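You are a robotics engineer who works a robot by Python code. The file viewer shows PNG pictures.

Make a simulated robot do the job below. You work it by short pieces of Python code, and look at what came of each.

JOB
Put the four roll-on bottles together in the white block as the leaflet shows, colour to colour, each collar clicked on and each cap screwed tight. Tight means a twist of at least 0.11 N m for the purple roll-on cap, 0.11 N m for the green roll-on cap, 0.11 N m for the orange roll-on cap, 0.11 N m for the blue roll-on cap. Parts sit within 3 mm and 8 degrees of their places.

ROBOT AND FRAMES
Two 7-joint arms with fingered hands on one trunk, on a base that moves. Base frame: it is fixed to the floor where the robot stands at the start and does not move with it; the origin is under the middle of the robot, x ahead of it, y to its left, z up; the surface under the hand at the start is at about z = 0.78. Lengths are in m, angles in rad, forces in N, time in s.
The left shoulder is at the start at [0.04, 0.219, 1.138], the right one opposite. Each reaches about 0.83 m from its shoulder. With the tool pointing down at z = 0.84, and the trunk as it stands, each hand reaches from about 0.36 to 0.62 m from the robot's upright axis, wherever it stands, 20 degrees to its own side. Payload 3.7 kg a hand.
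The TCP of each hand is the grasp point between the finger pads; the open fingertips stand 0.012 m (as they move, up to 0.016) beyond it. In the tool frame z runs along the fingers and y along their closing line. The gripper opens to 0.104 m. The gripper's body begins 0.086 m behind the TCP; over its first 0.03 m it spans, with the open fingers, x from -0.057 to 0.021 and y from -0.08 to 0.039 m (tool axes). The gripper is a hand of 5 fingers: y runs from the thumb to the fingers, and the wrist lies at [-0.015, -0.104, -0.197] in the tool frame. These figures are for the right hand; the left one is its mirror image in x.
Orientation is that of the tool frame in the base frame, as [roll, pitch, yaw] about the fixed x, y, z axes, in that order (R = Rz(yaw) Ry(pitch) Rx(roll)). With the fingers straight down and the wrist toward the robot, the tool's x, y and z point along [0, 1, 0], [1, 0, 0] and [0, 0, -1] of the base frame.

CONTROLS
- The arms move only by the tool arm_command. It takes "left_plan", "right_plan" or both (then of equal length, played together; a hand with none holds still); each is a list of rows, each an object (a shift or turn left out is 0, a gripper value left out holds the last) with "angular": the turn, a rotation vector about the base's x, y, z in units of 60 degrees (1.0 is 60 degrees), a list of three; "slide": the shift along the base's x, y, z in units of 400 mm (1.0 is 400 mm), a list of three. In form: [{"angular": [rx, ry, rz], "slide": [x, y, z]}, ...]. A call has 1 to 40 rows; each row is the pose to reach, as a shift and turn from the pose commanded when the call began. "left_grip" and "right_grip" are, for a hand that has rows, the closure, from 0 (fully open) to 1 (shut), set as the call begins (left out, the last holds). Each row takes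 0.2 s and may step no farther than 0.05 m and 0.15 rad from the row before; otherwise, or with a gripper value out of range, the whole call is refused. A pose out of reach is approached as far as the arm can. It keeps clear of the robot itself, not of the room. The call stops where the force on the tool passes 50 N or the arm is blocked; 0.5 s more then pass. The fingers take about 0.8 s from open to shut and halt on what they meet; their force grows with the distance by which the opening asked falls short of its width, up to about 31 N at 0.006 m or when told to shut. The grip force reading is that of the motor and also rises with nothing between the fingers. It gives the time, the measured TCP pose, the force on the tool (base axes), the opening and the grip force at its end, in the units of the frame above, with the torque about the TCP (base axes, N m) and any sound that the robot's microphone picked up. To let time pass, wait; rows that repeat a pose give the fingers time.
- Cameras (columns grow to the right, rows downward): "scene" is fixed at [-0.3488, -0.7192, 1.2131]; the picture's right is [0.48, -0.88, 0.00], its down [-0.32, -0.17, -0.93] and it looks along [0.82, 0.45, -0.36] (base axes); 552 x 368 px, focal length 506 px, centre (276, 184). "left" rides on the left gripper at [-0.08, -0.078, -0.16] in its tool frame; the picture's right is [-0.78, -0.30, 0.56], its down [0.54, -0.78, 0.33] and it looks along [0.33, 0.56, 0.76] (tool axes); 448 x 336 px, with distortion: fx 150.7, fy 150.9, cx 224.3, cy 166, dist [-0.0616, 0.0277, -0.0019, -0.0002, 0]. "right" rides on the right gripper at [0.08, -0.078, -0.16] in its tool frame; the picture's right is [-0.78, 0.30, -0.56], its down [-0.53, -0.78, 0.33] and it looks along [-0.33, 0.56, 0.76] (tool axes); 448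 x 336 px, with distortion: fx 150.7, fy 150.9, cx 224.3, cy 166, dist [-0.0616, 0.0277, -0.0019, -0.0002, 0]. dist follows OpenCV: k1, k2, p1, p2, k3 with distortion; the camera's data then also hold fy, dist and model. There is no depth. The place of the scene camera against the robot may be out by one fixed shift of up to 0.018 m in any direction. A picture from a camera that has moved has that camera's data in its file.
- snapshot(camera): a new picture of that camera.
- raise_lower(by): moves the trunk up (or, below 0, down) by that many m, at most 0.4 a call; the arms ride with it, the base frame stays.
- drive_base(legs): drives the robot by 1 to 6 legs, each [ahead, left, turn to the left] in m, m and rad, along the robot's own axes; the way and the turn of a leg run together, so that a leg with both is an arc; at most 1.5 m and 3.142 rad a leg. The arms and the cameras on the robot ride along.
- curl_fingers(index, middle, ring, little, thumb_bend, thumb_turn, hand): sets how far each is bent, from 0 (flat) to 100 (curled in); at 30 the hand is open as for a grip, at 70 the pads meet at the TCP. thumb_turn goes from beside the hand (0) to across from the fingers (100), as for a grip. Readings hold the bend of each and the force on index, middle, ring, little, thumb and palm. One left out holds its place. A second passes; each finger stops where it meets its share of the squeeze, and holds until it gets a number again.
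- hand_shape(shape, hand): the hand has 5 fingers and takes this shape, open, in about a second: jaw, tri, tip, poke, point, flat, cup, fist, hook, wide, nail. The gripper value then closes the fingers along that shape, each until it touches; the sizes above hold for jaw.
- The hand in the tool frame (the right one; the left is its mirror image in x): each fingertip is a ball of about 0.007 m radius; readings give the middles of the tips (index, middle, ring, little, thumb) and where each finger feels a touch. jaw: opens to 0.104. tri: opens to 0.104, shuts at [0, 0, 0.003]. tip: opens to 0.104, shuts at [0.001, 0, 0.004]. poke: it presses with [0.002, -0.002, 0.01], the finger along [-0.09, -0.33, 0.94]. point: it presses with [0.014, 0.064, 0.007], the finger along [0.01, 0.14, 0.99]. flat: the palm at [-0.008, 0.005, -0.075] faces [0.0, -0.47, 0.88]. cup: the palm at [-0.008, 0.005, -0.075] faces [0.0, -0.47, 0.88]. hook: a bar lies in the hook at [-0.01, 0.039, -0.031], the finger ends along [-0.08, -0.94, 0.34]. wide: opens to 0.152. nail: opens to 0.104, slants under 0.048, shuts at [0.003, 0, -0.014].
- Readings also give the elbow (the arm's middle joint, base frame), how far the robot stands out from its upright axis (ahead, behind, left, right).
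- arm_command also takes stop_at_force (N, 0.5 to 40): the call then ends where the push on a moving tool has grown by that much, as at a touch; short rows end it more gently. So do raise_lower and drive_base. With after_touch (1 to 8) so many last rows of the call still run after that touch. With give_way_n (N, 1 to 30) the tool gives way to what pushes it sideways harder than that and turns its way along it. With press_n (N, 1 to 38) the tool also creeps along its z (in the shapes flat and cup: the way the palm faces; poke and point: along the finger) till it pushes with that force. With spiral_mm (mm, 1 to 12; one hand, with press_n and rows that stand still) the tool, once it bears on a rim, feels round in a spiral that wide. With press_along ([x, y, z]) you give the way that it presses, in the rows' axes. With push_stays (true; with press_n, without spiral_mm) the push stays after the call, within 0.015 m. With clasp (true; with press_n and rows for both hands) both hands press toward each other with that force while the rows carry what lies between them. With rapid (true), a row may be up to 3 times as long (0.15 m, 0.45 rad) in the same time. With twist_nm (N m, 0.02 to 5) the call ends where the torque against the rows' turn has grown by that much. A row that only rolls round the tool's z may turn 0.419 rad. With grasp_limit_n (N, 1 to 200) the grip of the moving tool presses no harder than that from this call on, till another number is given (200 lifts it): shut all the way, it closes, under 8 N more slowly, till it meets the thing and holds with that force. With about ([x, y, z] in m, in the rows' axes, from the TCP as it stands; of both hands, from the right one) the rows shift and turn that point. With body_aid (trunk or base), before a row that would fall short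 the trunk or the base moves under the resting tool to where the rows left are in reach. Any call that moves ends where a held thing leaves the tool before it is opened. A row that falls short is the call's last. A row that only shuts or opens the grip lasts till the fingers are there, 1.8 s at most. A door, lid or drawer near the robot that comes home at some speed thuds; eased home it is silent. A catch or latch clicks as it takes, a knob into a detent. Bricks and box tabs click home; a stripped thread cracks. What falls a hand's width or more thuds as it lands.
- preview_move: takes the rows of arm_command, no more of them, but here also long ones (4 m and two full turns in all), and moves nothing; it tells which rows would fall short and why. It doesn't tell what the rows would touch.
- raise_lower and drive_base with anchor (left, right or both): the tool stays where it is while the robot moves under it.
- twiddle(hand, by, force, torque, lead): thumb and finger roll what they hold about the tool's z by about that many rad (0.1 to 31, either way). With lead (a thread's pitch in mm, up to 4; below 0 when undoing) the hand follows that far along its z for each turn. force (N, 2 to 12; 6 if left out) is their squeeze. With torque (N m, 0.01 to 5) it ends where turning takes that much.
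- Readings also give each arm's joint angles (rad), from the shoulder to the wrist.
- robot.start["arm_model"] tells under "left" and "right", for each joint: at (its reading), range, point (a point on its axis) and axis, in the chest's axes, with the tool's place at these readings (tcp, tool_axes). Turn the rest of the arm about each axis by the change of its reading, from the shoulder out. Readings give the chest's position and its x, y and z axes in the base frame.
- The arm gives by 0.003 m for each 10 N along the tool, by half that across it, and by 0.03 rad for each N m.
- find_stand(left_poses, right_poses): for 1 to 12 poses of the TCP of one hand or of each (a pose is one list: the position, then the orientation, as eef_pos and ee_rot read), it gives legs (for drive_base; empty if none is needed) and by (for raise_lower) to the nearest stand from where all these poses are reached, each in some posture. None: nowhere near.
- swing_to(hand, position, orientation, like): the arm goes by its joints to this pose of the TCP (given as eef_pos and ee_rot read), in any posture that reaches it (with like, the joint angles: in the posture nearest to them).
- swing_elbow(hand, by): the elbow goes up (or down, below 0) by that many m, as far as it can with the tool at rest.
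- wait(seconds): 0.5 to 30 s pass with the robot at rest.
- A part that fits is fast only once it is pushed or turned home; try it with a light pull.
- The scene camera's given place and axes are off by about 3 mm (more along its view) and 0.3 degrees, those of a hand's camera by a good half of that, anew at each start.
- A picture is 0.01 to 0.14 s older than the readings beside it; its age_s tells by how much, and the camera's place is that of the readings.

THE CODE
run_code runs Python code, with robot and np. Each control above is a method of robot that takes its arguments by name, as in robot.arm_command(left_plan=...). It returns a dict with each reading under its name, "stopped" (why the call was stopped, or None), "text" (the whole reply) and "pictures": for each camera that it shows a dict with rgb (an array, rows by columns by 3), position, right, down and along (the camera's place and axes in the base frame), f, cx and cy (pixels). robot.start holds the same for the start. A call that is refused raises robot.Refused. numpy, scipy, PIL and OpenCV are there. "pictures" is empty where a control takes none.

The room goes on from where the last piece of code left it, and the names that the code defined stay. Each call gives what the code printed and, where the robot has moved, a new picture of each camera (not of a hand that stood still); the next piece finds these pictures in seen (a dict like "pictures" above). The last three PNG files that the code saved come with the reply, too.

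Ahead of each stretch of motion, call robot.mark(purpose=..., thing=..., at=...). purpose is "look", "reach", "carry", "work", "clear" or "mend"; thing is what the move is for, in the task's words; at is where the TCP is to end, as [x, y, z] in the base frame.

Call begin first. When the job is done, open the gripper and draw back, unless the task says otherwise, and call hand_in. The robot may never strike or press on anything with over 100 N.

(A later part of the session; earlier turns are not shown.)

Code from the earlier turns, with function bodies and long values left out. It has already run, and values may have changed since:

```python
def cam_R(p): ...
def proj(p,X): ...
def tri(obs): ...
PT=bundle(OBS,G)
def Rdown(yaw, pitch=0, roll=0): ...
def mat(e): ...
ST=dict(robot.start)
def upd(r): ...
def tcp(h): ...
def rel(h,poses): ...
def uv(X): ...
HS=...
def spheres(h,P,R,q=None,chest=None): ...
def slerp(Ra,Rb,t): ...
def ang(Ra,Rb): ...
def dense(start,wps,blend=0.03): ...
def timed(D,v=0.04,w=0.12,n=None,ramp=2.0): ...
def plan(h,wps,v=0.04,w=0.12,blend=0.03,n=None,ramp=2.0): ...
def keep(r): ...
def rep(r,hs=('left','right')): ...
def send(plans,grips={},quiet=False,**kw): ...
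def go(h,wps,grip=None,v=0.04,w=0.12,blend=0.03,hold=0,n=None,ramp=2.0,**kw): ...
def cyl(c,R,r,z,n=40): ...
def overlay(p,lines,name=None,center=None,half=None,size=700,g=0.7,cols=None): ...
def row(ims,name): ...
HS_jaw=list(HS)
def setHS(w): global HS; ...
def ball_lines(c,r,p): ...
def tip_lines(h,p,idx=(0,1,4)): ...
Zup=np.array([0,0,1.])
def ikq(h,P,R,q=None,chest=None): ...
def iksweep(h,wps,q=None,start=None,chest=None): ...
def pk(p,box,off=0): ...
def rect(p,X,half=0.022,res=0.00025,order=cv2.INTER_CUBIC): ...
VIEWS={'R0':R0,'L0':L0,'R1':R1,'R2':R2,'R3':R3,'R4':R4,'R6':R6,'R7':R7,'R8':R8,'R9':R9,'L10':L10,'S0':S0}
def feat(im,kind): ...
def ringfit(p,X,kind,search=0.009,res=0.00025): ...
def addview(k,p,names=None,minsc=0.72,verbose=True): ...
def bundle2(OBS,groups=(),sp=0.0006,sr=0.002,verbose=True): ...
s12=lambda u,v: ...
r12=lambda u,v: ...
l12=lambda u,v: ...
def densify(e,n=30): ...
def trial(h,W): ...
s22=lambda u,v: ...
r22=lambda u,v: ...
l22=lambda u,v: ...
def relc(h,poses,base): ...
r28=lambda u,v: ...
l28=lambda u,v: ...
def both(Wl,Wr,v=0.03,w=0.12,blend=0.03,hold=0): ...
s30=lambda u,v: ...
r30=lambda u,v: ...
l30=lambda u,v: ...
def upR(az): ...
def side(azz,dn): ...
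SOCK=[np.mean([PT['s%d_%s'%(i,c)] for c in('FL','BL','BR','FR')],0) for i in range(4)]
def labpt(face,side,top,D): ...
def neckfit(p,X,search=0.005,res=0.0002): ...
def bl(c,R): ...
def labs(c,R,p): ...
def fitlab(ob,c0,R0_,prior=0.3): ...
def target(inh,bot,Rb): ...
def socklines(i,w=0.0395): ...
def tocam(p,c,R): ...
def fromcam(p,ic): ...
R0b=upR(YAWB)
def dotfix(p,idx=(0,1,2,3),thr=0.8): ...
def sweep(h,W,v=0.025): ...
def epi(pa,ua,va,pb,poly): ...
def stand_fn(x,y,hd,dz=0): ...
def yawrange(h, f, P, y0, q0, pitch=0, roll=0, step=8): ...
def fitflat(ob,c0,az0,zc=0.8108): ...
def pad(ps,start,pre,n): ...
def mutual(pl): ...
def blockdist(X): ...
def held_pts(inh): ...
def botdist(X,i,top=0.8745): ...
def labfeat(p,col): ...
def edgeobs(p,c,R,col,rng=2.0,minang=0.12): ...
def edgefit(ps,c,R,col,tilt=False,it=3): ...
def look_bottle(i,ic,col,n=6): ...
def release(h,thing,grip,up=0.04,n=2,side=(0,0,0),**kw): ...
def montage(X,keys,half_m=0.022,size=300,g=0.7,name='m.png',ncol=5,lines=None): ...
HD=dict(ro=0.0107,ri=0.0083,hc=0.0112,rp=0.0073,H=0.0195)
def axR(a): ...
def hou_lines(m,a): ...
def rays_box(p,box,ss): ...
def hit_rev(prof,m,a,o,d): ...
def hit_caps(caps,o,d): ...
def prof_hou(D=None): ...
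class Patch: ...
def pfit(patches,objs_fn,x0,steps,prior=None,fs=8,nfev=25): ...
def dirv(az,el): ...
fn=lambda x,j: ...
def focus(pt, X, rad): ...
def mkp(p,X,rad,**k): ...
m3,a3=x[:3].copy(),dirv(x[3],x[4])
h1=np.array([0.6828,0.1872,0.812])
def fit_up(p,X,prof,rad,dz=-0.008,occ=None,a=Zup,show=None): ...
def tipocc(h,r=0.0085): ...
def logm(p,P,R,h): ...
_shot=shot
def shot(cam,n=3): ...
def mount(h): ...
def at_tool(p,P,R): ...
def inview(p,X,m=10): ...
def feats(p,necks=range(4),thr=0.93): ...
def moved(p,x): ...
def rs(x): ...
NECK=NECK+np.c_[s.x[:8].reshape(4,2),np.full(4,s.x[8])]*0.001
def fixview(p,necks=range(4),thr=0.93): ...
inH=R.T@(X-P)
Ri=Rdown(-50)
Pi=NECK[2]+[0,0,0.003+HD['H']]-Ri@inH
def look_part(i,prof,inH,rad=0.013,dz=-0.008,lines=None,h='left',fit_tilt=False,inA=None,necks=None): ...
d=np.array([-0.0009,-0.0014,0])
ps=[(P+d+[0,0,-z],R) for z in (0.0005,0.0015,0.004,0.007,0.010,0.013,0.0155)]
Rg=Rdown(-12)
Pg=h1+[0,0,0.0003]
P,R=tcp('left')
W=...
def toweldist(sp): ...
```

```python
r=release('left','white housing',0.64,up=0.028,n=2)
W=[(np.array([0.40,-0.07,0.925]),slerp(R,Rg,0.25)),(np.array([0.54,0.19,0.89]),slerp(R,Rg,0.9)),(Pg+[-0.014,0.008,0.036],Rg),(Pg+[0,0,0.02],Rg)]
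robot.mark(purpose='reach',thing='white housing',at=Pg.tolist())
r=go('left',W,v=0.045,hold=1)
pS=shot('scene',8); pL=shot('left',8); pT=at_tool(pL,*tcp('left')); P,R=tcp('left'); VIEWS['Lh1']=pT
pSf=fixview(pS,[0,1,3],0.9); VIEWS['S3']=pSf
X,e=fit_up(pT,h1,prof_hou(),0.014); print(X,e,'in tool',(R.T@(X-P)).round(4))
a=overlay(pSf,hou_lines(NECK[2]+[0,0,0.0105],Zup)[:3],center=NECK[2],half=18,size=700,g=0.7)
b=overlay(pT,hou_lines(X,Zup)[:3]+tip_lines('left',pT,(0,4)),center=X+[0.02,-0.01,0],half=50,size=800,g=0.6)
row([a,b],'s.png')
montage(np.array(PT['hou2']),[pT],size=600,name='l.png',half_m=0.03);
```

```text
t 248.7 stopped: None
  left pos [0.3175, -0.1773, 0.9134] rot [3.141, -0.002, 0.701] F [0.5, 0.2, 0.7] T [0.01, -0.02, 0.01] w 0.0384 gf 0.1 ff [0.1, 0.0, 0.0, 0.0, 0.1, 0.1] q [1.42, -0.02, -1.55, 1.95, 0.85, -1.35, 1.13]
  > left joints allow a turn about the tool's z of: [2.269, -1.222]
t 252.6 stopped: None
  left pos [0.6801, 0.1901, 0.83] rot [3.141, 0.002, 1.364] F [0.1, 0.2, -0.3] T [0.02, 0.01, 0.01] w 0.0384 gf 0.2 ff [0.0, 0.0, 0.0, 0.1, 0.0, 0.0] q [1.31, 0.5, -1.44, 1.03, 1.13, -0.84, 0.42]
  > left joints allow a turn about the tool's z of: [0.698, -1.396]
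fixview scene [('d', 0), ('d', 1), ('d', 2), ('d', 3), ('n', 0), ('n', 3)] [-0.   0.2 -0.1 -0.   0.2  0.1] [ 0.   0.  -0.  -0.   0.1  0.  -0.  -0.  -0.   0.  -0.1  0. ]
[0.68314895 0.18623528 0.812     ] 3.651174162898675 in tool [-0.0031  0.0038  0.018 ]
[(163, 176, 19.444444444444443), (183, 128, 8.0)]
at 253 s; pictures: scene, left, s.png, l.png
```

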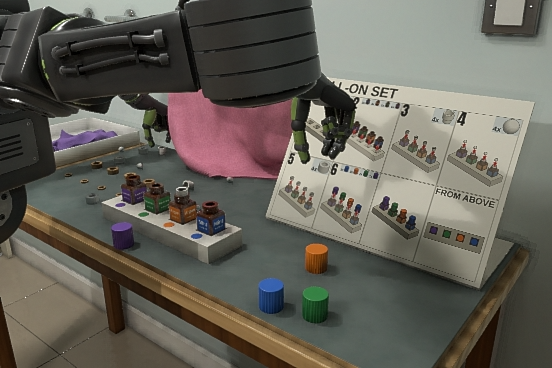

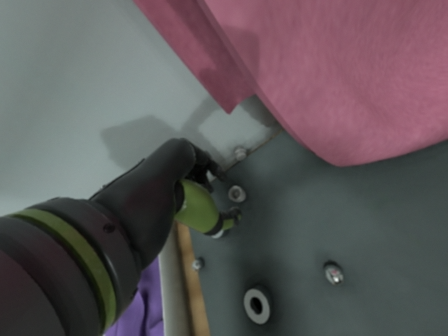

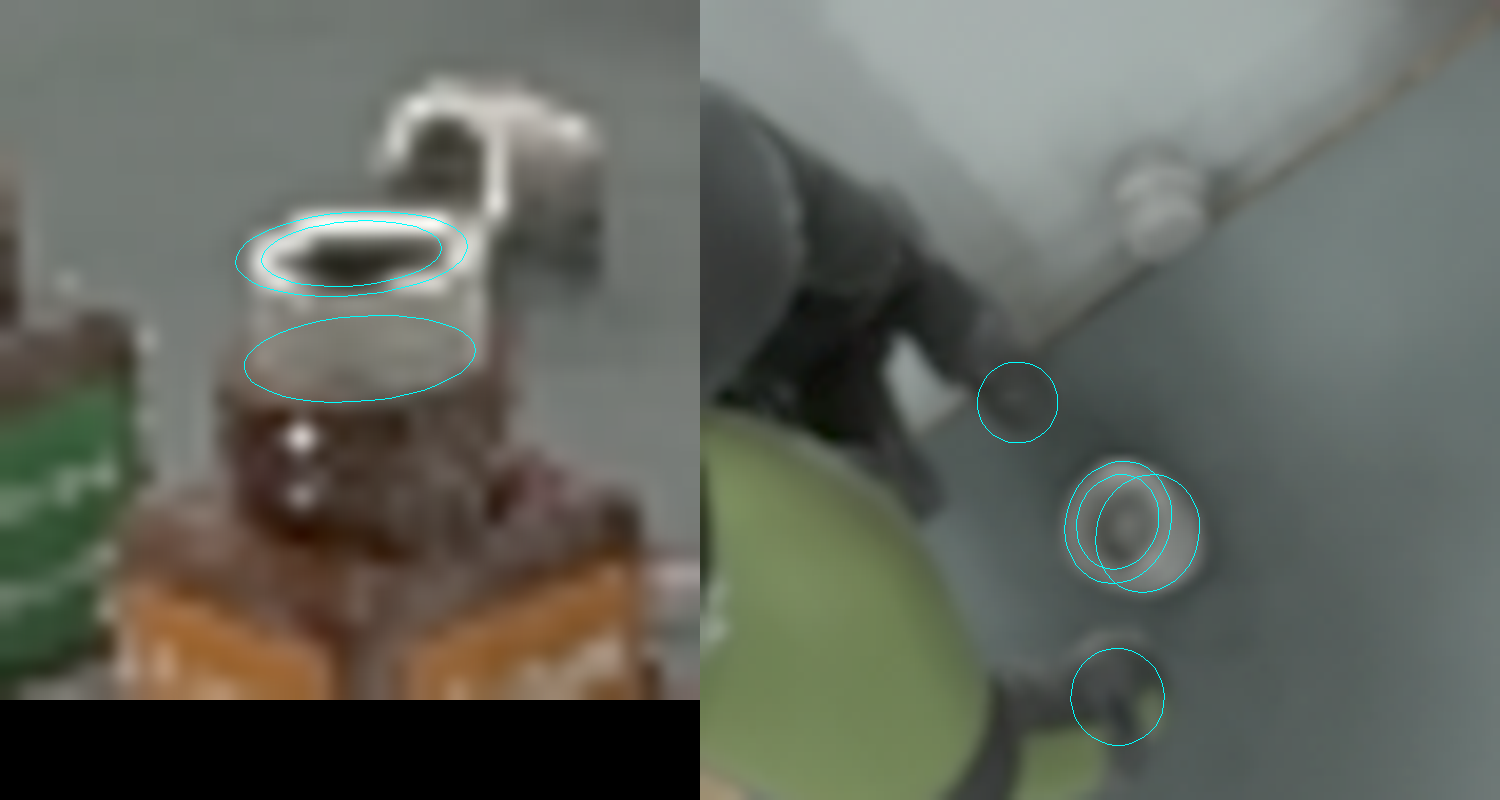

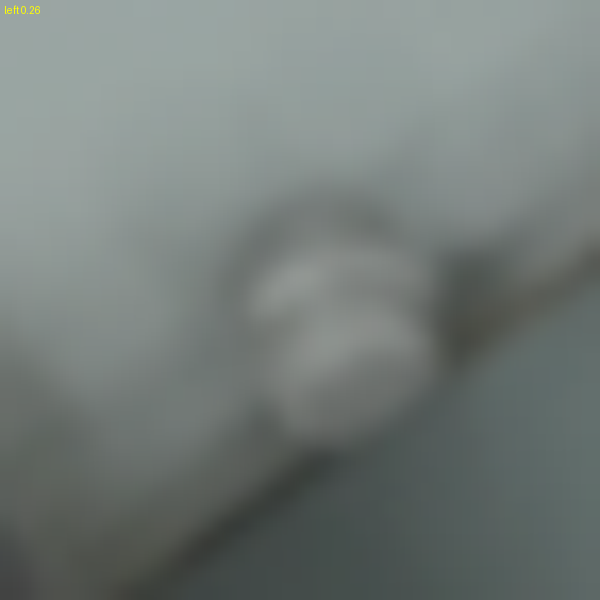

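```python
P,R=tcp('left'); Pg=X-R@np.array([0,0.0003,0])+[0,0,0.0003]
ps=[(P+(Pg-P)*[0.7,0.7,0.15],R),(P+(Pg-P)*[1,1,0.5],R),(P+(Pg-P)*[1,1,0.85],R),(Pg,R)]
r=send({'left':ps})
pL=shot('left',8); pT=at_tool(pL,*tcp('left')); P,R=tcp('left'); VIEWS['Lh2']=pT
X,e=fit_up(pT,X,prof_hou(),0.014); print(X,e,'in tool',(R.T@(X-P)).round(4))
off=R.T@(X-P)
if abs(off[0])<0.002 and abs(off[1])<0.003:
    r=send({'left':[(P+R@[off[0],0,0],R)]*5},{'left':1.0},grasp_limit_n=7); print(r['left_fingertips'])
    pL=shot('left',8); pT=at_tool(pL,*tcp('left')); P,R=tcp('left'); VIEWS['Lh3']=pT
    X,e=fit_up(pT,P*[1,1,0]+[0,0,0.812],prof_hou(),0.013); inH=R.T@(X-P); print(X,e,'in tool',inH.round(4))
a=overlay(pT,[],center=X,half=30,size=760,g=0.5)
b=overlay(pT,hou_lines(X,Zup)[:3]+tip_lines('left',pT,(0,4)),center=X,half=30,size=760,g=0.5)
row([a,b],'s.png')
```

```text
t 254.6 stopped: None
  left pos [0.6851, 0.1863, 0.8132] rot [3.141, 0.002, 1.366] F [-0.1, 0.7, 0.3] T [0.05, 0.0, 0.02] w 0.0384 gf 0.1 ff [0.1, 0.0, 0.0, 0.1, 0.1, 0.1] q [1.3, 0.46, -1.48, 0.96, 1.15, -0.79, 0.4]
  > left joints allow a turn about the tool's z of: [0.698, -1.222]
[0.68342415 0.18830638 0.812     ] 5.186514433423806 in tool [ 0.0016 -0.002   0.0012]
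t 256.1 stopped: None
  left pos [0.6861, 0.1858, 0.8133] rot [3.141, 0.002, 1.364] F [0.13, -0.14, 0.16] T [0.0, 0.0, -0.02] w 0.0169 gf 7.1 ff [5.8, 0.0, 0.0, 0.0, 5.8, 0.0] q [1.3, 0.47, -1.48, 0.96, 1.15, -0.79, 0.4]
  > left_touch: [[-0.0013, 0.007, 0.0041], -, -, -, [0.0014, -0.014, 0.0028]]
  > left joints allow a turn about the tool's z of: [0.698, -1.222]
[[-0.0007, 0.0108, 0.004], [0.0088, -0.0029, -0.0495], [0.025, -0.006, -0.0575], [0.0374, -0.0074, -0.0638], [0.0001, -0.0186, 0.0023]]
[0.68393239 0.18728857 0.812     ] 5.237660148358 in tool [ 0.001  -0.0024  0.0013]
[(197, 166, 12.666666666666666), (197, 166, 12.666666666666666)]
at 256 s; pictures: scene, left, s.png
```

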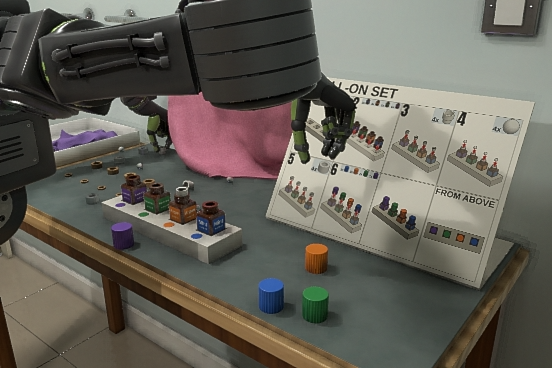

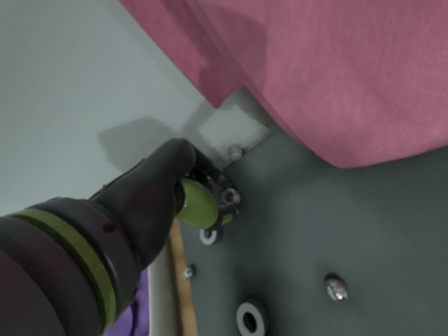

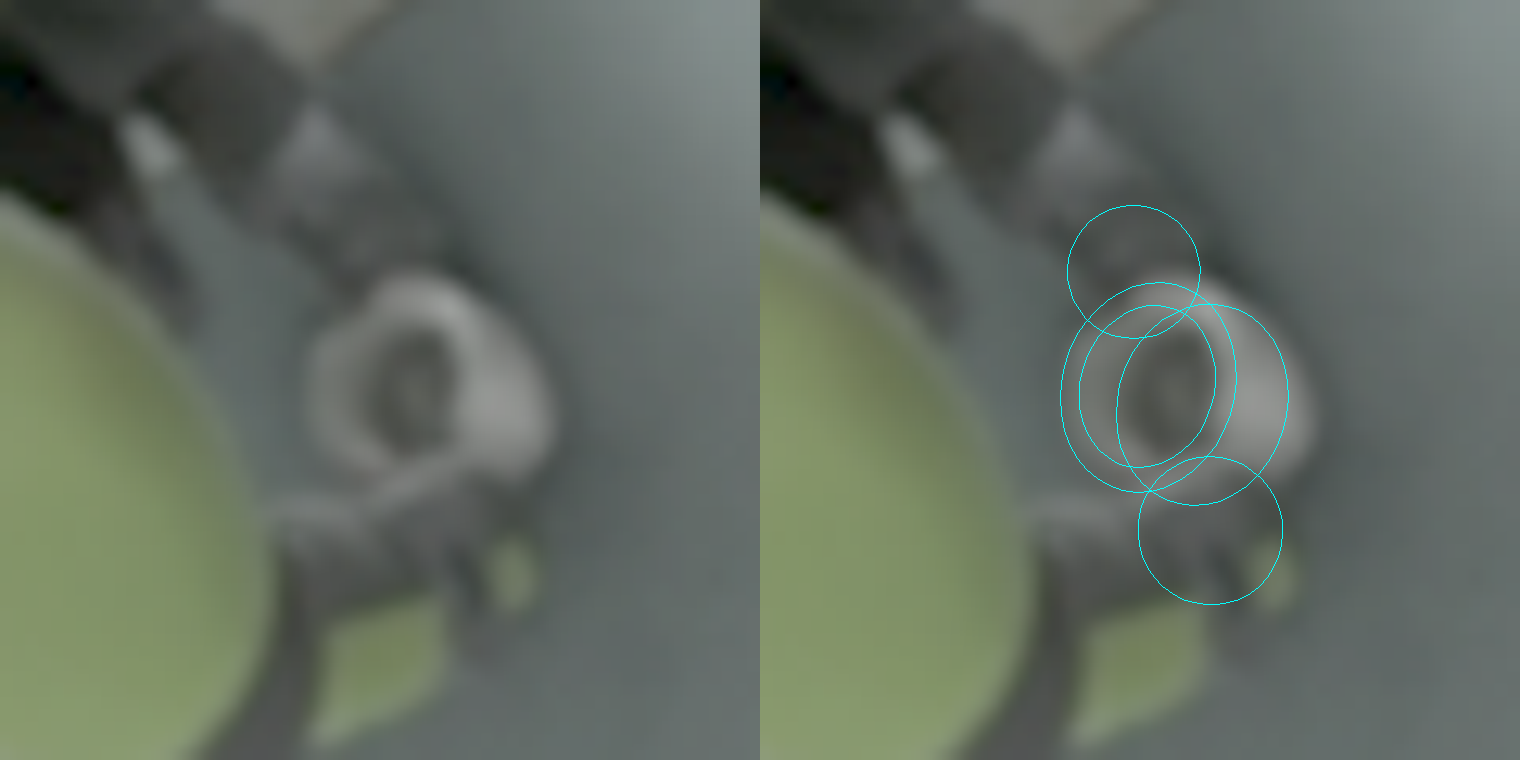

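```python
P,R=tcp('left'); inH=np.array([0.0005,-0.003,0.001])
Ri=Rdown(-55); Pi=NECK[3]+[0,0,0.0035+HD['H']]-Ri@inH
W=[(P+[-0.008,0.003,0.035],R),(np.array([0.56,0.17,0.88]),slerp(R,Ri,0.15)),(np.array([0.41,-0.10,0.93]),slerp(R,Ri,0.6)),(Pi+[0.02,0.005,0.025],slerp(R,Ri,0.97)),(Pi+[0,0,0.012],Ri),(Pi,Ri)]
setHS(0.02); trial('left',W)
print(min(botdist(Pp-[0,0,0.02],i,0.885)-0.01 for Pp,Rp in plan('left',W[:4],v=0.01) for i in (1,2)), min(toweldist(spheres('left',Pp,Rp)) for Pp,Rp in plan('left',W)))
robot.mark(purpose='carry',thing='white housing',at=(Pi-[0,0,0.013]).tolist())
r=go('left',W,v=0.045,hold=2)
X3,XL=look_part(3,prof_hou(),inH,necks=[0,1])
```

```text
19 every row is in reach | q [ 1.41 -0.22 -1.59  1.69  0.87 -1.24  1.04] 0.0002 0.019 ('table', 1)
0.01762345383612792 0.002116751218491749
t 260.0 stopped: None
  left pos [0.307, -0.2497, 0.8978] rot [-3.141, 0.003, 0.606] F [0.06, -0.19, -0.21] T [0.0, 0.02, -0.01] w 0.0146 gf 6.4 ff [6.2, 0.0, 0.0, 0.1, 6.4, 0.1] q [1.41, -0.22, -1.59, 1.7, 0.87, -1.24, 1.04]
  > left_touch: [[-0.0009, 0.0075, 0.004], -, -, -, [-0.0008, -0.0131, 0.0036]]
  > left joints allow a turn about the tool's z of: [1.571, -0.524]
fixview scene [('d', 0), ('d', 1), ('d', 2), ('d', 3), ('n', 0), ('n', 1)] [-0.1  0.1 -0.1 -0.1  0.1  0.2] [ 0.1  0.   0.   0.   0.1  0.  -0.1 -0.1 -0.   0.  -0.   0. ]
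fixview left [('d', 1), ('n', 1)] [ 0.5  0.3  0.3  0.6 -0.5 -0.3] [-0.1  0.1  0.  -0. ]
pred [-0.3  0.4 23. ] left [-0.3 -1.4 23. ] scene shift [-0.2 -0.3] tri [-0.6 -1.3 23.4] err 0.0 res 3.9 11.4
[(191, 180, 19.444444444444443), (206, 171, 13.461538461538462)]
[(191, 180, 14.444444444444445), (206, 171, 10.0), None, None]
at 260 s; pictures: scene, left, s.png, l.png
```

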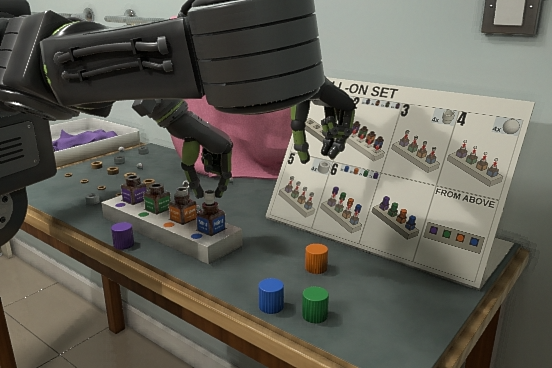

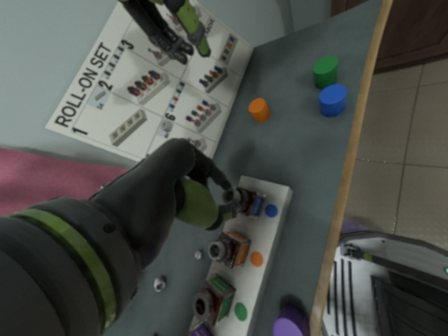

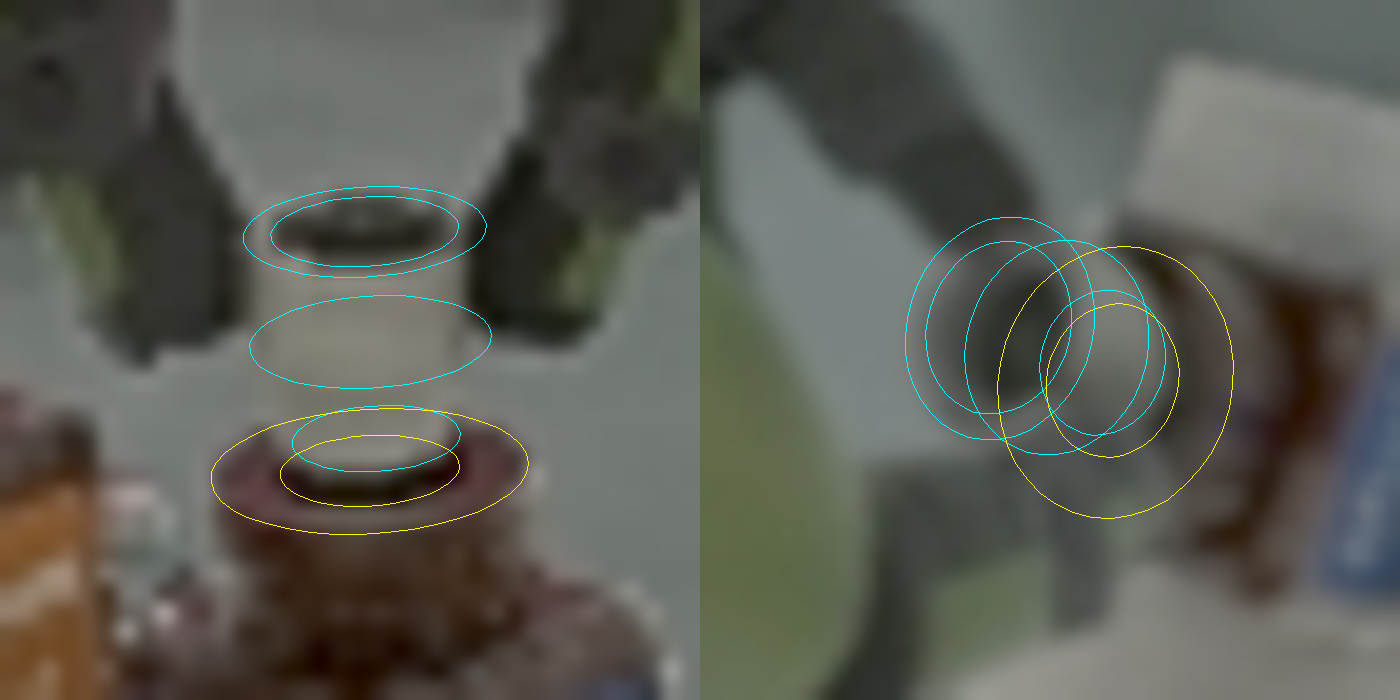

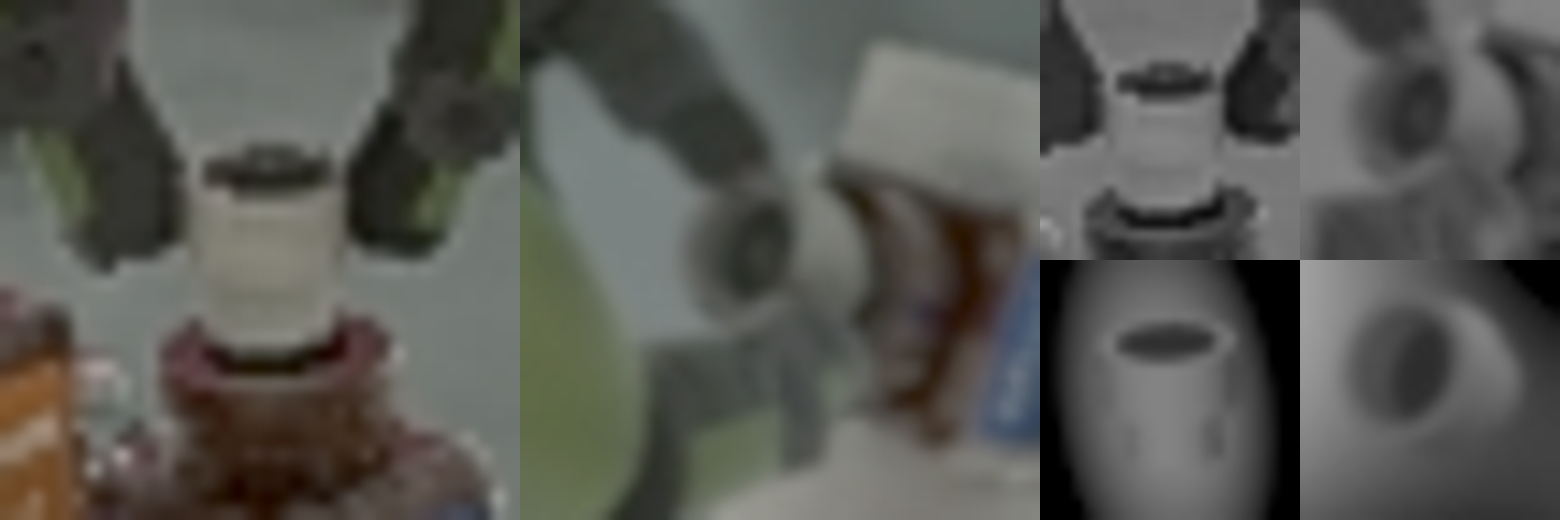

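```python
P,R=tcp('left'); d=np.array([0.0009,0.0001,0])
ps=[(P+d+[0,0,-z],R) for z in (0.0005,0.002,0.005,0.008,0.011,0.0135,0.015)]
r=send({'left':ps},stop_at_force=2.5); print(tcp('left')[0]-P)
X3,XL=look_part(3,prof_hou(),inH,necks=[0,1])
```

```text
t 261.7 stopped: None
  left pos [0.3073, -0.2503, 0.8838] rot [-3.141, 0.005, 0.606] F [-0.6, 0.4, 1.9] T [0.0, -0.01, -0.01] w 0.0153 gf 6.7 ff [7.0, 0.0, 0.0, 0.0, 7.4, 0.0] q [1.39, -0.22, -1.61, 1.69, 0.85, -1.22, 1.04]
  > left_touch: [[-0.0002, 0.0071, 0.0039], -, -, -, [0.0001, -0.0125, 0.0028]]
  > left joints allow a turn about the tool's z of: [1.571, -0.524]
[ 0.0003 -0.0006 -0.014 ]
fixview scene [('d', 0), ('d', 1), ('d', 2), ('n', 0), ('n', 1)] [-0.   0.1 -0.  -0.1  0.1  0.2] [ 0.1  0.   0.   0.   0.1  0.  -0.1 -0.  -0.   0. ]
fixview left [('d', 1), ('n', 1)] [ 1.1  0.6  0.7  0.6 -1.3 -0.1] [-0.1 -0.1  0.   0.1]
pred [0.7 0.1 9.4] left [ 0.7 -1.8  9.4] scene shift [-0.9 -0.9] tri [-0.3 -1.6 10.8] err 0.2 res 4.0 10.7
[(191, 180, 19.444444444444443), (201, 170, 13.461538461538462)]
[(191, 180, 14.444444444444445), (201, 170, 10.0), None, None]
at 262 s; pictures: scene, left, s.png, l.png
```

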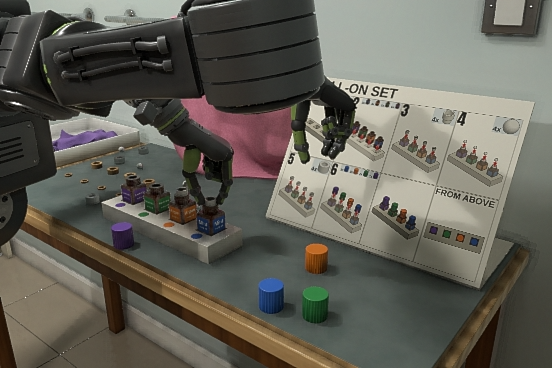

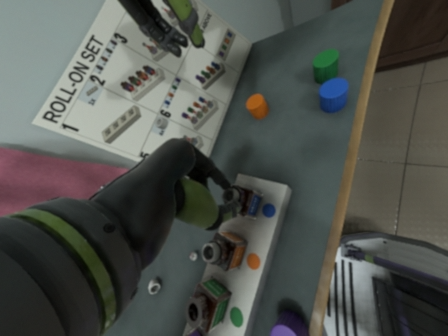

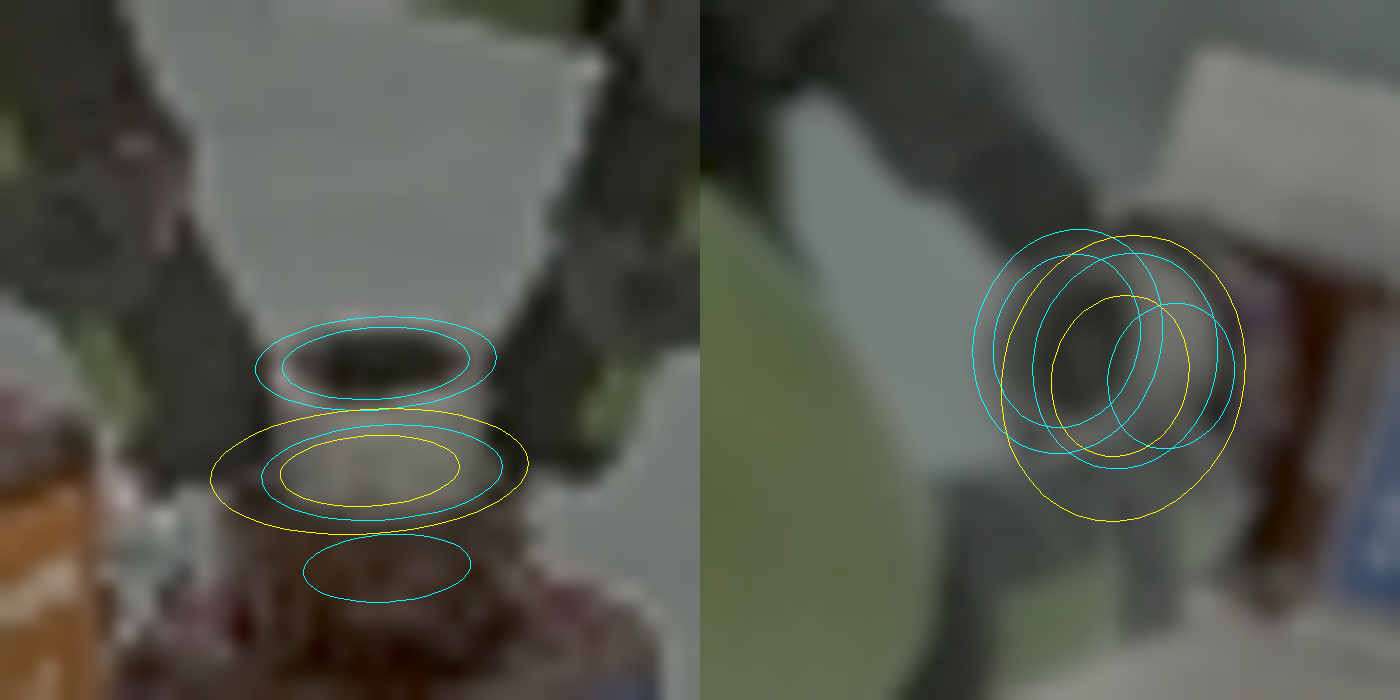

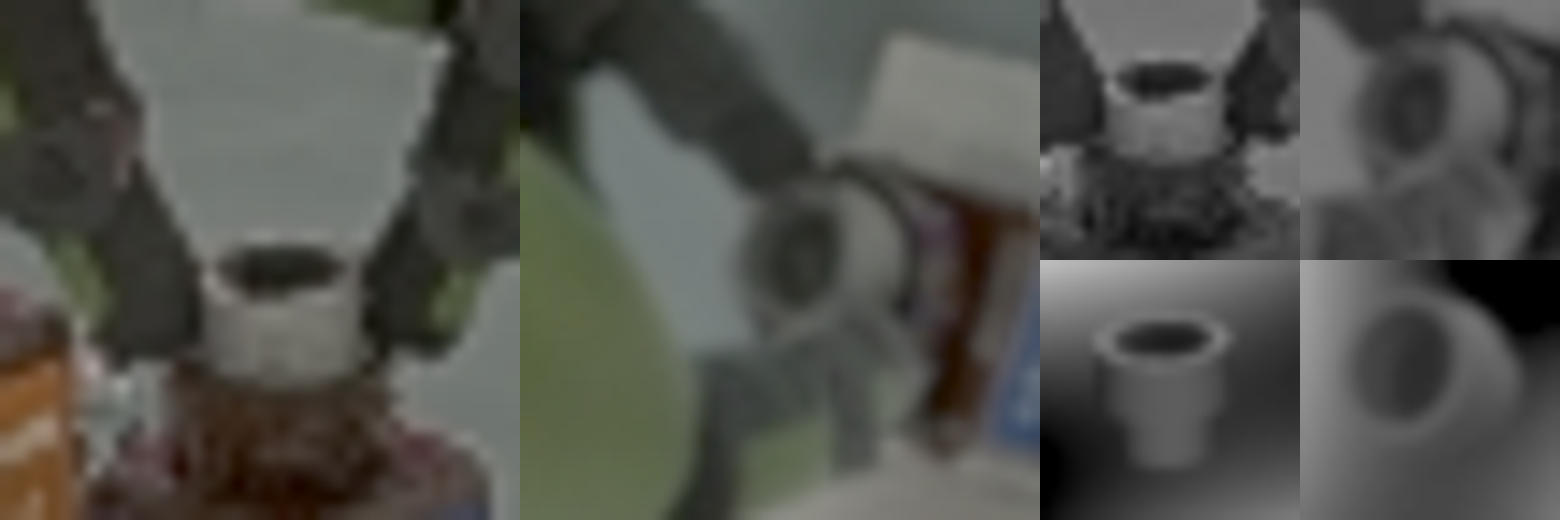

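```python
print(m3,a3)
azH=np.degrees(np.arctan2(a3[1],a3[0])); elH=np.degrees(np.arcsin(a3[2]))
Rg=Rdown(azH-270,0,45); cg=m3-a3*0.0042; Pg=cg-Rg[:,2]*0.0033; print(Pg,azH,elH)
P,R=tcp('left'); setHS(0.038)
def envclr(h,W,tops=(0.886,)*4,v=0.02,start=None):
    worst=(9,)
    ps=plan(h,W,v=v) if start is None else timed(dense(start,W),v)
    for k,(Pp,Rp) in enumerate(ps):
        for j,(c_,r_) in enumerate(spheres(h,Pp,Rp)):
            ds={'b%d'%i:botdist(c_,i,tops[i]) for i in range(4)}; ds['block']=blockdist(c_); ds['towel']=toweldist([(c_,0)])
            for n,d in ds.items():
                if d-r_<worst[0]: worst=(round(d-r_,4),n,j,k,len(ps))
    return worst
W=[(np.array([0.37,-0.19,0.925]),slerp(R,Rg,0.3)),(Pg+[-0.03,-0.015,0.07],slerp(R,Rg,0.9)),(Pg+[-0.004,0,0.024],Rg)]
trial('left',[(P+[0,0,0.028],R)]+W+[(Pg,Rg)]); print(envclr('left',W+[(Pg,Rg)],start=(P+[0,0,0.028],R)))
Ri=Rdown(-55,0,-(90-elH-45)); Pi=NECK[1]+[0,0,0.024]
W2=[(P+[0,0,0.028],R)]+W+[(Pg,Rg),(Pg+[0,0,0.06],Rg),(Pi+[0.05,0.02,0.02],slerp(Rg,Ri,0.8)),(Pi,Ri),(Pi-[0,0,0.014],Ri)]
print(iksweep('left',W2)); print(robot.preview_move(left_plan=rel('left',W2))['text'].split('\n')[0])
```

```text
[ 0.49931548 -0.0374068   0.80417584] [-0.91277647  0.25676613  0.31766377]
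[ 0.50090287 -0.03785333  0.80517511] 164.28858453146773 18.521698368060612
14 every row is in reach | q [ 1.4   0.49 -1.96  1.73  0.51 -0.26 -0.1 ] 0.0002 -0.004 ('table', 0)
(np.float64(0.0153), 'b3', 0, 0, 20)
(array([ 1.61864825,  0.38320062, -1.90782212,  1.96780286,  1.34526462,
       -0.48807814,  0.88580211]), np.float64(0.0001907667232476706))
every row is in reach
at 262 s; pictures: scene
```

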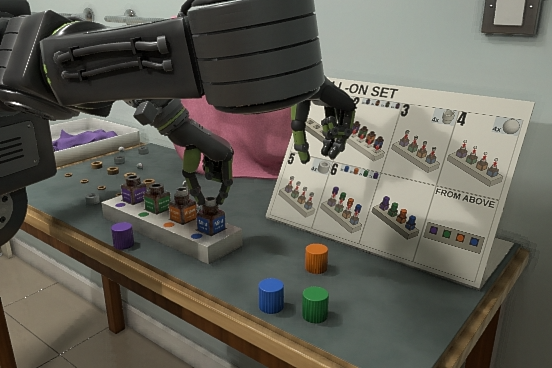

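```python
def setHT(w):
    global HS
    y=w/2+0.007
    HS=[((0,y,0.003),0.0075),((0,y+0.009,-0.016),0.010),((-0.02,0.0,-0.045),0.014),((0,-y,0.003),0.0075),((0.005,0.03+y/2,-0.04),0.014),((0,-y-0.009,-0.014),0.010),((0,-0.025-y/2,-0.04),0.014),((-0.04,0.025,-0.045),0.016)]+HS_jaw[7:]
setHT(0.038)
r=release('left','white housing',0.64,up=0.028,n=2)
robot.mark(purpose='reach',thing='white housing',at=Pg.tolist())
r=go('left',W,v=0.04,hold=2)
pS=shot('scene',8); pL=shot('left',8); pT=at_tool(pL,*tcp('left')); P,R=tcp('left'); VIEWS['Lh4']=pT
pSf=fixview(pS,[0,1],0.9); VIEWS['S4']=pSf
def fit_lying(p,m,a,rad=0.016):
    az,el=np.degrees(np.arctan2(a[1],a[0])),np.degrees(np.arcsin(a[2])); pt=mkp(p,m-a*0.009,rad)
    y,e=pfit([pt],lambda x,_:[(prof_hou(),np.array([x[0],x[1],m[2]]),dirv(x[2],el))],[m[0],m[1],az],[0.0005,0.0005,2],prior=lambda x:[(x[2]-az)*2.0]); fit_up.pt=pt
    return np.array([y[0],y[1],m[2]]),dirv(y[2],el),y[2],e
m,a,az,e=fit_lying(pT,m3,a3); print(m,az,e,'centre in tool',(R.T@(m-a*0.0042-P)).round(4),'world',(m-a*0.0042-P).round(4))
A=overlay(pSf,hou_lines(m3,a3)+tip_lines('left',pSf,(0,4)),center=m3,half=24,size=700,g=0.7)
B=overlay(pT,hou_lines(m,a)+tip_lines('left',pT,(0,4)),center=m+[0,0,0.008],half=36,size=700,g=0.6)
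row([A,B,fit_up.pt.show(200,0.6)],'s.png')
```

```text
t 264.0 stopped: None
  left pos [0.3085, -0.2478, 0.9095] rot [-3.141, 0.005, 0.607] F [0.2, 0.1, 0.1] T [0.02, -0.01, 0.0] w 0.0382 gf 0.1 ff [0.0, 0.0, 0.0, 0.0, 0.0, 0.0] q [1.43, -0.22, -1.56, 1.71, 0.9, -1.26, 1.02]
  > left joints allow a turn about the tool's z of: [1.571, -0.524]
t 266.9 stopped: None
  left pos [0.4931, -0.0382, 0.8312] rot [-3.136, -0.793, -0.283] F [-0.15, -0.32, -0.09] T [-0.01, 0.04, 0.01] w 0.0382 gf 0.0 ff [0.0, 0.0, 0.0, 0.1, 0.0, 0.1] q [1.44, 0.51, -1.95, 1.81, 0.53, -0.31, -0.09]
  > left joints allow a turn about the tool's z of: [0.524, -1.92]
fixview scene [('d', 0), ('d', 1), ('d', 2), ('d', 3), ('n', 1)] [-0.   0.1 -0.   0.   0.3  0. ] [ 0.   0.   0.   0.   0.1 -0.  -0.1 -0.  -0.1  0. ]
[ 0.4960923  -0.03915007  0.80417584] 167.8184537959536 3.9232412052276784 centre in tool [-0.0152 -0.0001  0.025 ] world [ 0.0069 -0.0018 -0.0284]
[(161, 161, 14.583333333333334), (203, 156, 9.722222222222221), None]
at 267 s; pictures: scene, left, s.png
```

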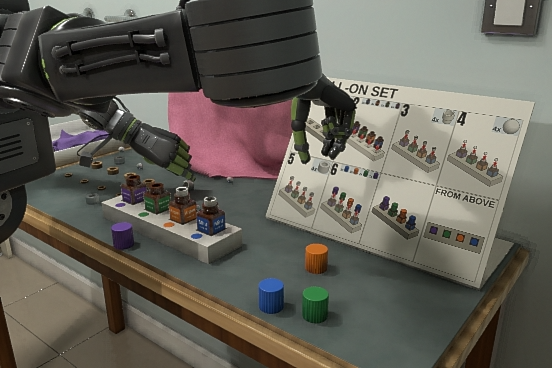

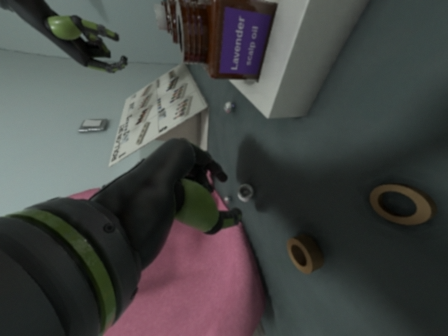

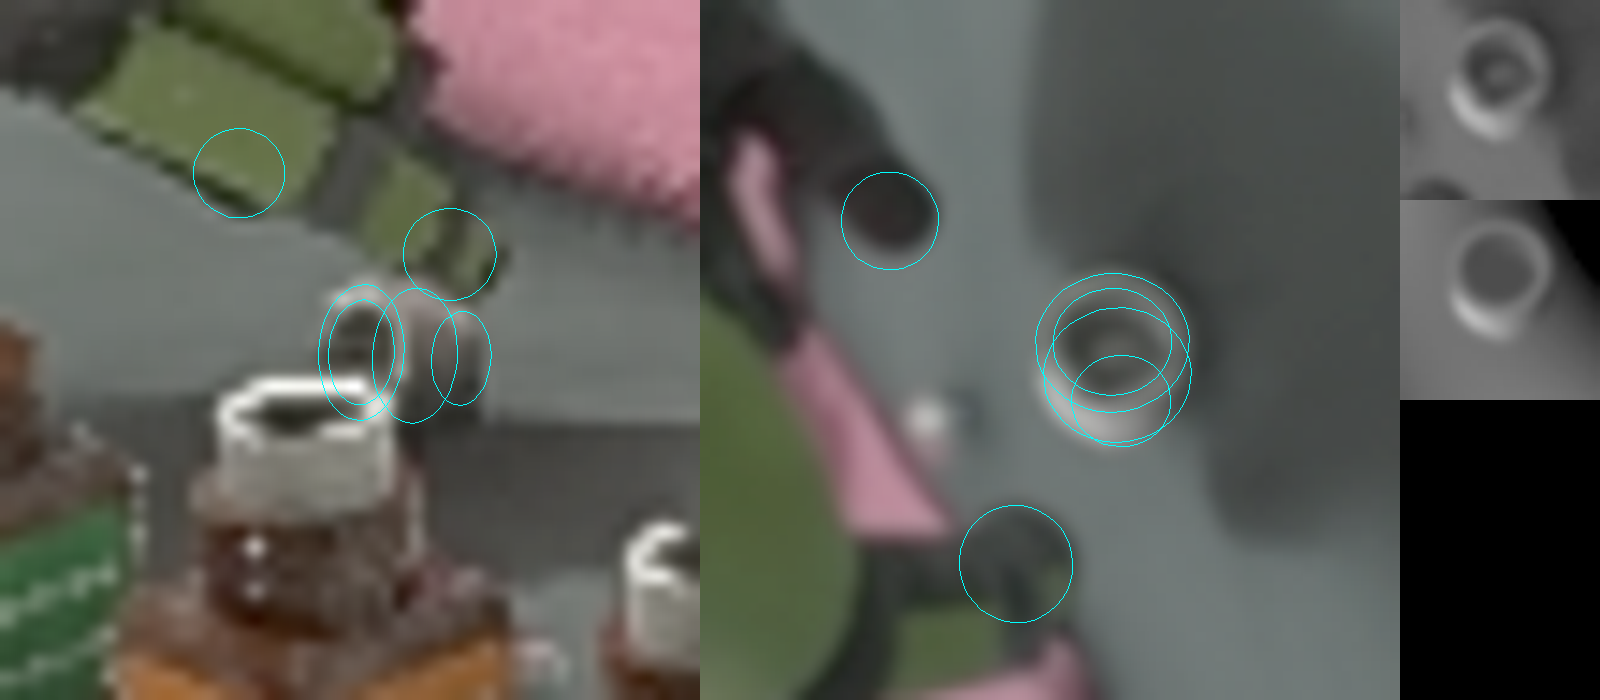

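```python
ring4=np.array(PT['ring4']); L=[cyl(ring4,np.eye(3),0.0138,0),cyl(ring4,np.eye(3),0.0085,0)]+hou_lines(m3,a3)[:2]+[ball_lines(PT['ballD'],0.0083,pT),ball_lines(PT['ballC'],0.0083,pT)]
BK={k:np.array(PT[k]) for k in('bk_FL','bk_BL','bk_BR','bk_FR')}
L+=[np.array([BK['bk_FL'],BK['bk_BL'],BK['bk_BL']*[1,1,0]+[0,0,0.792],BK['bk_FL']*[1,1,0]+[0,0,0.792]])]+labs(SOCK[0]-[0,0,0.025]+[0.0002,-0.0005,0],R0b,pT)[:-3]
overlay(pT,L,name='l.png',center=[0.43,0.0,0.81],half=135,size=1215,g=0.65)
print(ringfit(pT,ring4,'wood'),ring4)
for k in ('Lh0','Lb1'): print(ringfit(VIEWS[k],ring4,'wood'))
```

```text
(array([0.4767618 , 0.05620843, 0.8042831 ]), 0.8786836266517639) [0.4802618  0.05570843 0.8042831 ]
(array([0.4797618 , 0.05445843, 0.8042831 ]), 0.893276035785675)
(array([0.4792618 , 0.05370843, 0.8042831 ]), 0.8548010587692261)
at 267 s; pictures: l.png
```

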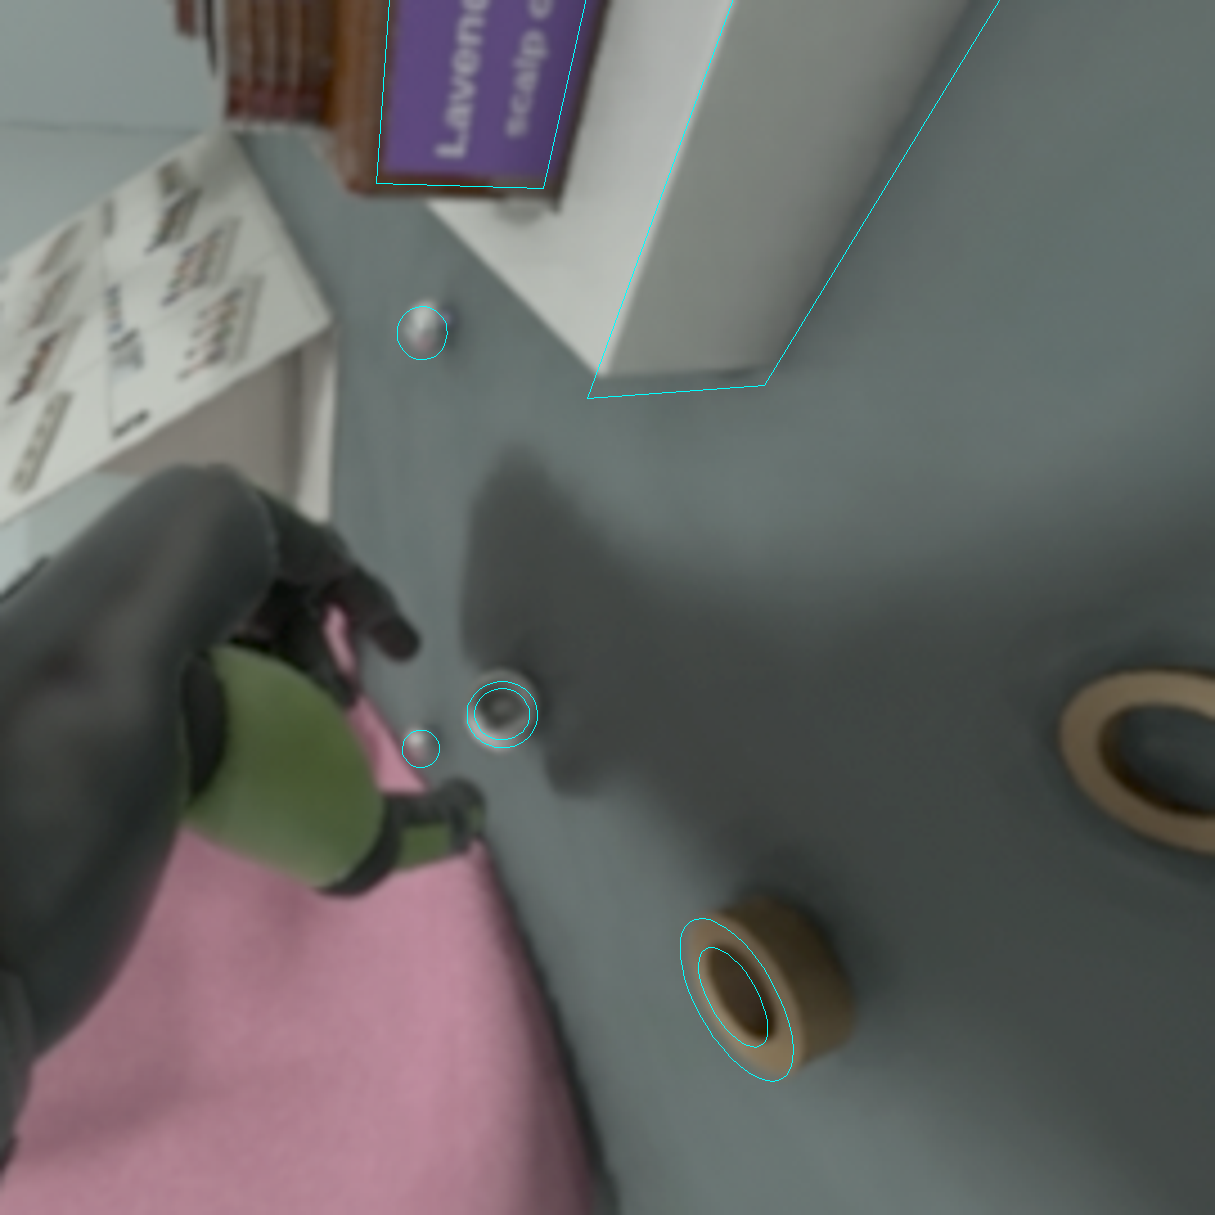

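```python
print(np.array(pL['position'])-pT['position'])
EST={}
def reading(h): return np.array(ST[h+'_eef_pos']),mat(ST[h+'_ee_rot'])
def tcp(h): return (EST[h][0].copy(),EST[h][1].copy()) if h in EST else reading(h)
def send(plans,grips={},quiet=False,**kw):
    a={h+'_plan':rel(h,ps) for h,ps in plans.items()}; st={h:tcp(h) for h in plans}
    a.update({h+'_grip':float(g) for h,g in grips.items() if g is not None})
    r=robot.arm_command(**a,**kw); upd(r); keep(r)
    for h,ps in plans.items():
        Pm,Rm=reading(h); free=any(k in kw for k in('press_n','give_way_n','spiral_mm','about','body_aid'))
        if free: EST[h]=(Pm,Rm); continue
        if r['stopped'] is None and 'short' not in r['text']: Pp,Rp=ps[-1]
        else:
            D=dense(st[h],ps,0); Pp,Rp=min(D,key=lambda x:np.linalg.norm(x[0]-Pm)+0.3*ang(x[1],Rm))
        moved_=np.linalg.norm(Pp-st[h][0])+0.1*ang(Rp,st[h][1]); K=0.3 if moved_>0.02 else (0.2 if moved_>0.001 else 0.05)
        if np.linalg.norm(Pp-Pm)>0.007: K=1.0
        EST[h]=(Pp+K*(Pm-Pp),slerp(Rp,Rm,K))
        if not quiet: print('  est',h,EST[h][0].round(4),'reading-commanded',((Pm-Pp)*1000).round(1))
    if not quiet: rep(r,list(plans))
    return r
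_shot2=_shot
def shot(cam,n=3):
    p=_shot2(cam,n)
    if cam!='scene': p['tcp']=tcp(cam); logm(p,*reading(cam),cam)
    return p
EST['left']=(np.array([0.4965,-0.0380,0.8298]),slerp(Rg,reading('left')[1],0.5))
P,R=tcp('left')
ps=[(P+(Pg-P)*[0.6,0.6,0.15],Rg),(P+(Pg-P)*[1,1,0.45],Rg),(P+(Pg-P)*[1,1,0.8],Rg),(Pg,Rg),(Pg,Rg)]
r=send({'left':ps})
pS=shot('scene',8); pL=shot('left',8); pT=at_tool(pL,*tcp('left')); P,R=tcp('left'); pSf=fixview(pS,[0,1],0.9)
m,a,az,e=fit_lying(pT,m3,a3); print(m,az,e,'centre in tool',(R.T@(m-a*0.0042-P)).round(4),'world',(m-a*0.0042-P).round(4)); print(ringfit(pT,ring4,'wood'))
A=overlay(pSf,hou_lines(m3,a3)[:1]+tip_lines('left',pSf,(0,4)),center=m3,half=24,size=700,g=0.7)
B=overlay(pT,hou_lines(m3,a3)+tip_lines('left',pT,(0,4)),center=m,half=36,size=700,g=0.6)
row([A,B,fit_up.pt.show(200,0.6)],'s.png'); print(ST['left_fingertips'])
```

```text
[ 0.00156365 -0.00066379 -0.00051166]
  est left [ 0.5008 -0.0388  0.8057] reading-commanded [-0.2 -3.   1.7]
t 268.2 stopped: None
  left pos [0.5007, -0.0409, 0.8069] rot [3.137, -0.788, -0.27] F [-0.1, -0.7, -0.3] T [-0.02, -0.04, -0.01] w 0.0382 gf 0.1 ff [0.0, 0.0, 0.0, 0.0, 0.0, 0.1] q [1.39, 0.48, -1.94, 1.73, 0.51, -0.28, -0.1]
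  > left joints allow a turn about the tool's z of: [0.524, -1.571]
fixview scene [('d', 0), ('d', 1), ('d', 2), ('d', 3), ('n', 0), ('n', 1)] [-0.1  0.1 -0.1 -0.1  0.1  0.2] [ 0.1  0.   0.   0.   0.1  0.  -0.1 -0.1 -0.   0.  -0.   0. ]
[ 0.49297067 -0.03582891  0.80417584] 172.75231097140258 4.304121365288627 centre in tool [-0.0051 -0.0013 -0.0011] world [-0.0039  0.0024 -0.0029]
(array([0.4732618 , 0.05845843, 0.8042831 ]), 0.7644122838973999)
[(161, 161, 14.583333333333334), (193, 155, 9.722222222222221), None]
[[0.0007, 0.026, 0.0043], [0.0084, -0.0035, -0.048], [0.0243, -0.0063, -0.0562], [0.0365, -0.0074, -0.0623], [-0.0004, -0.0266, 0.0032]]
at 268 s; pictures: scene, left, s.png
```

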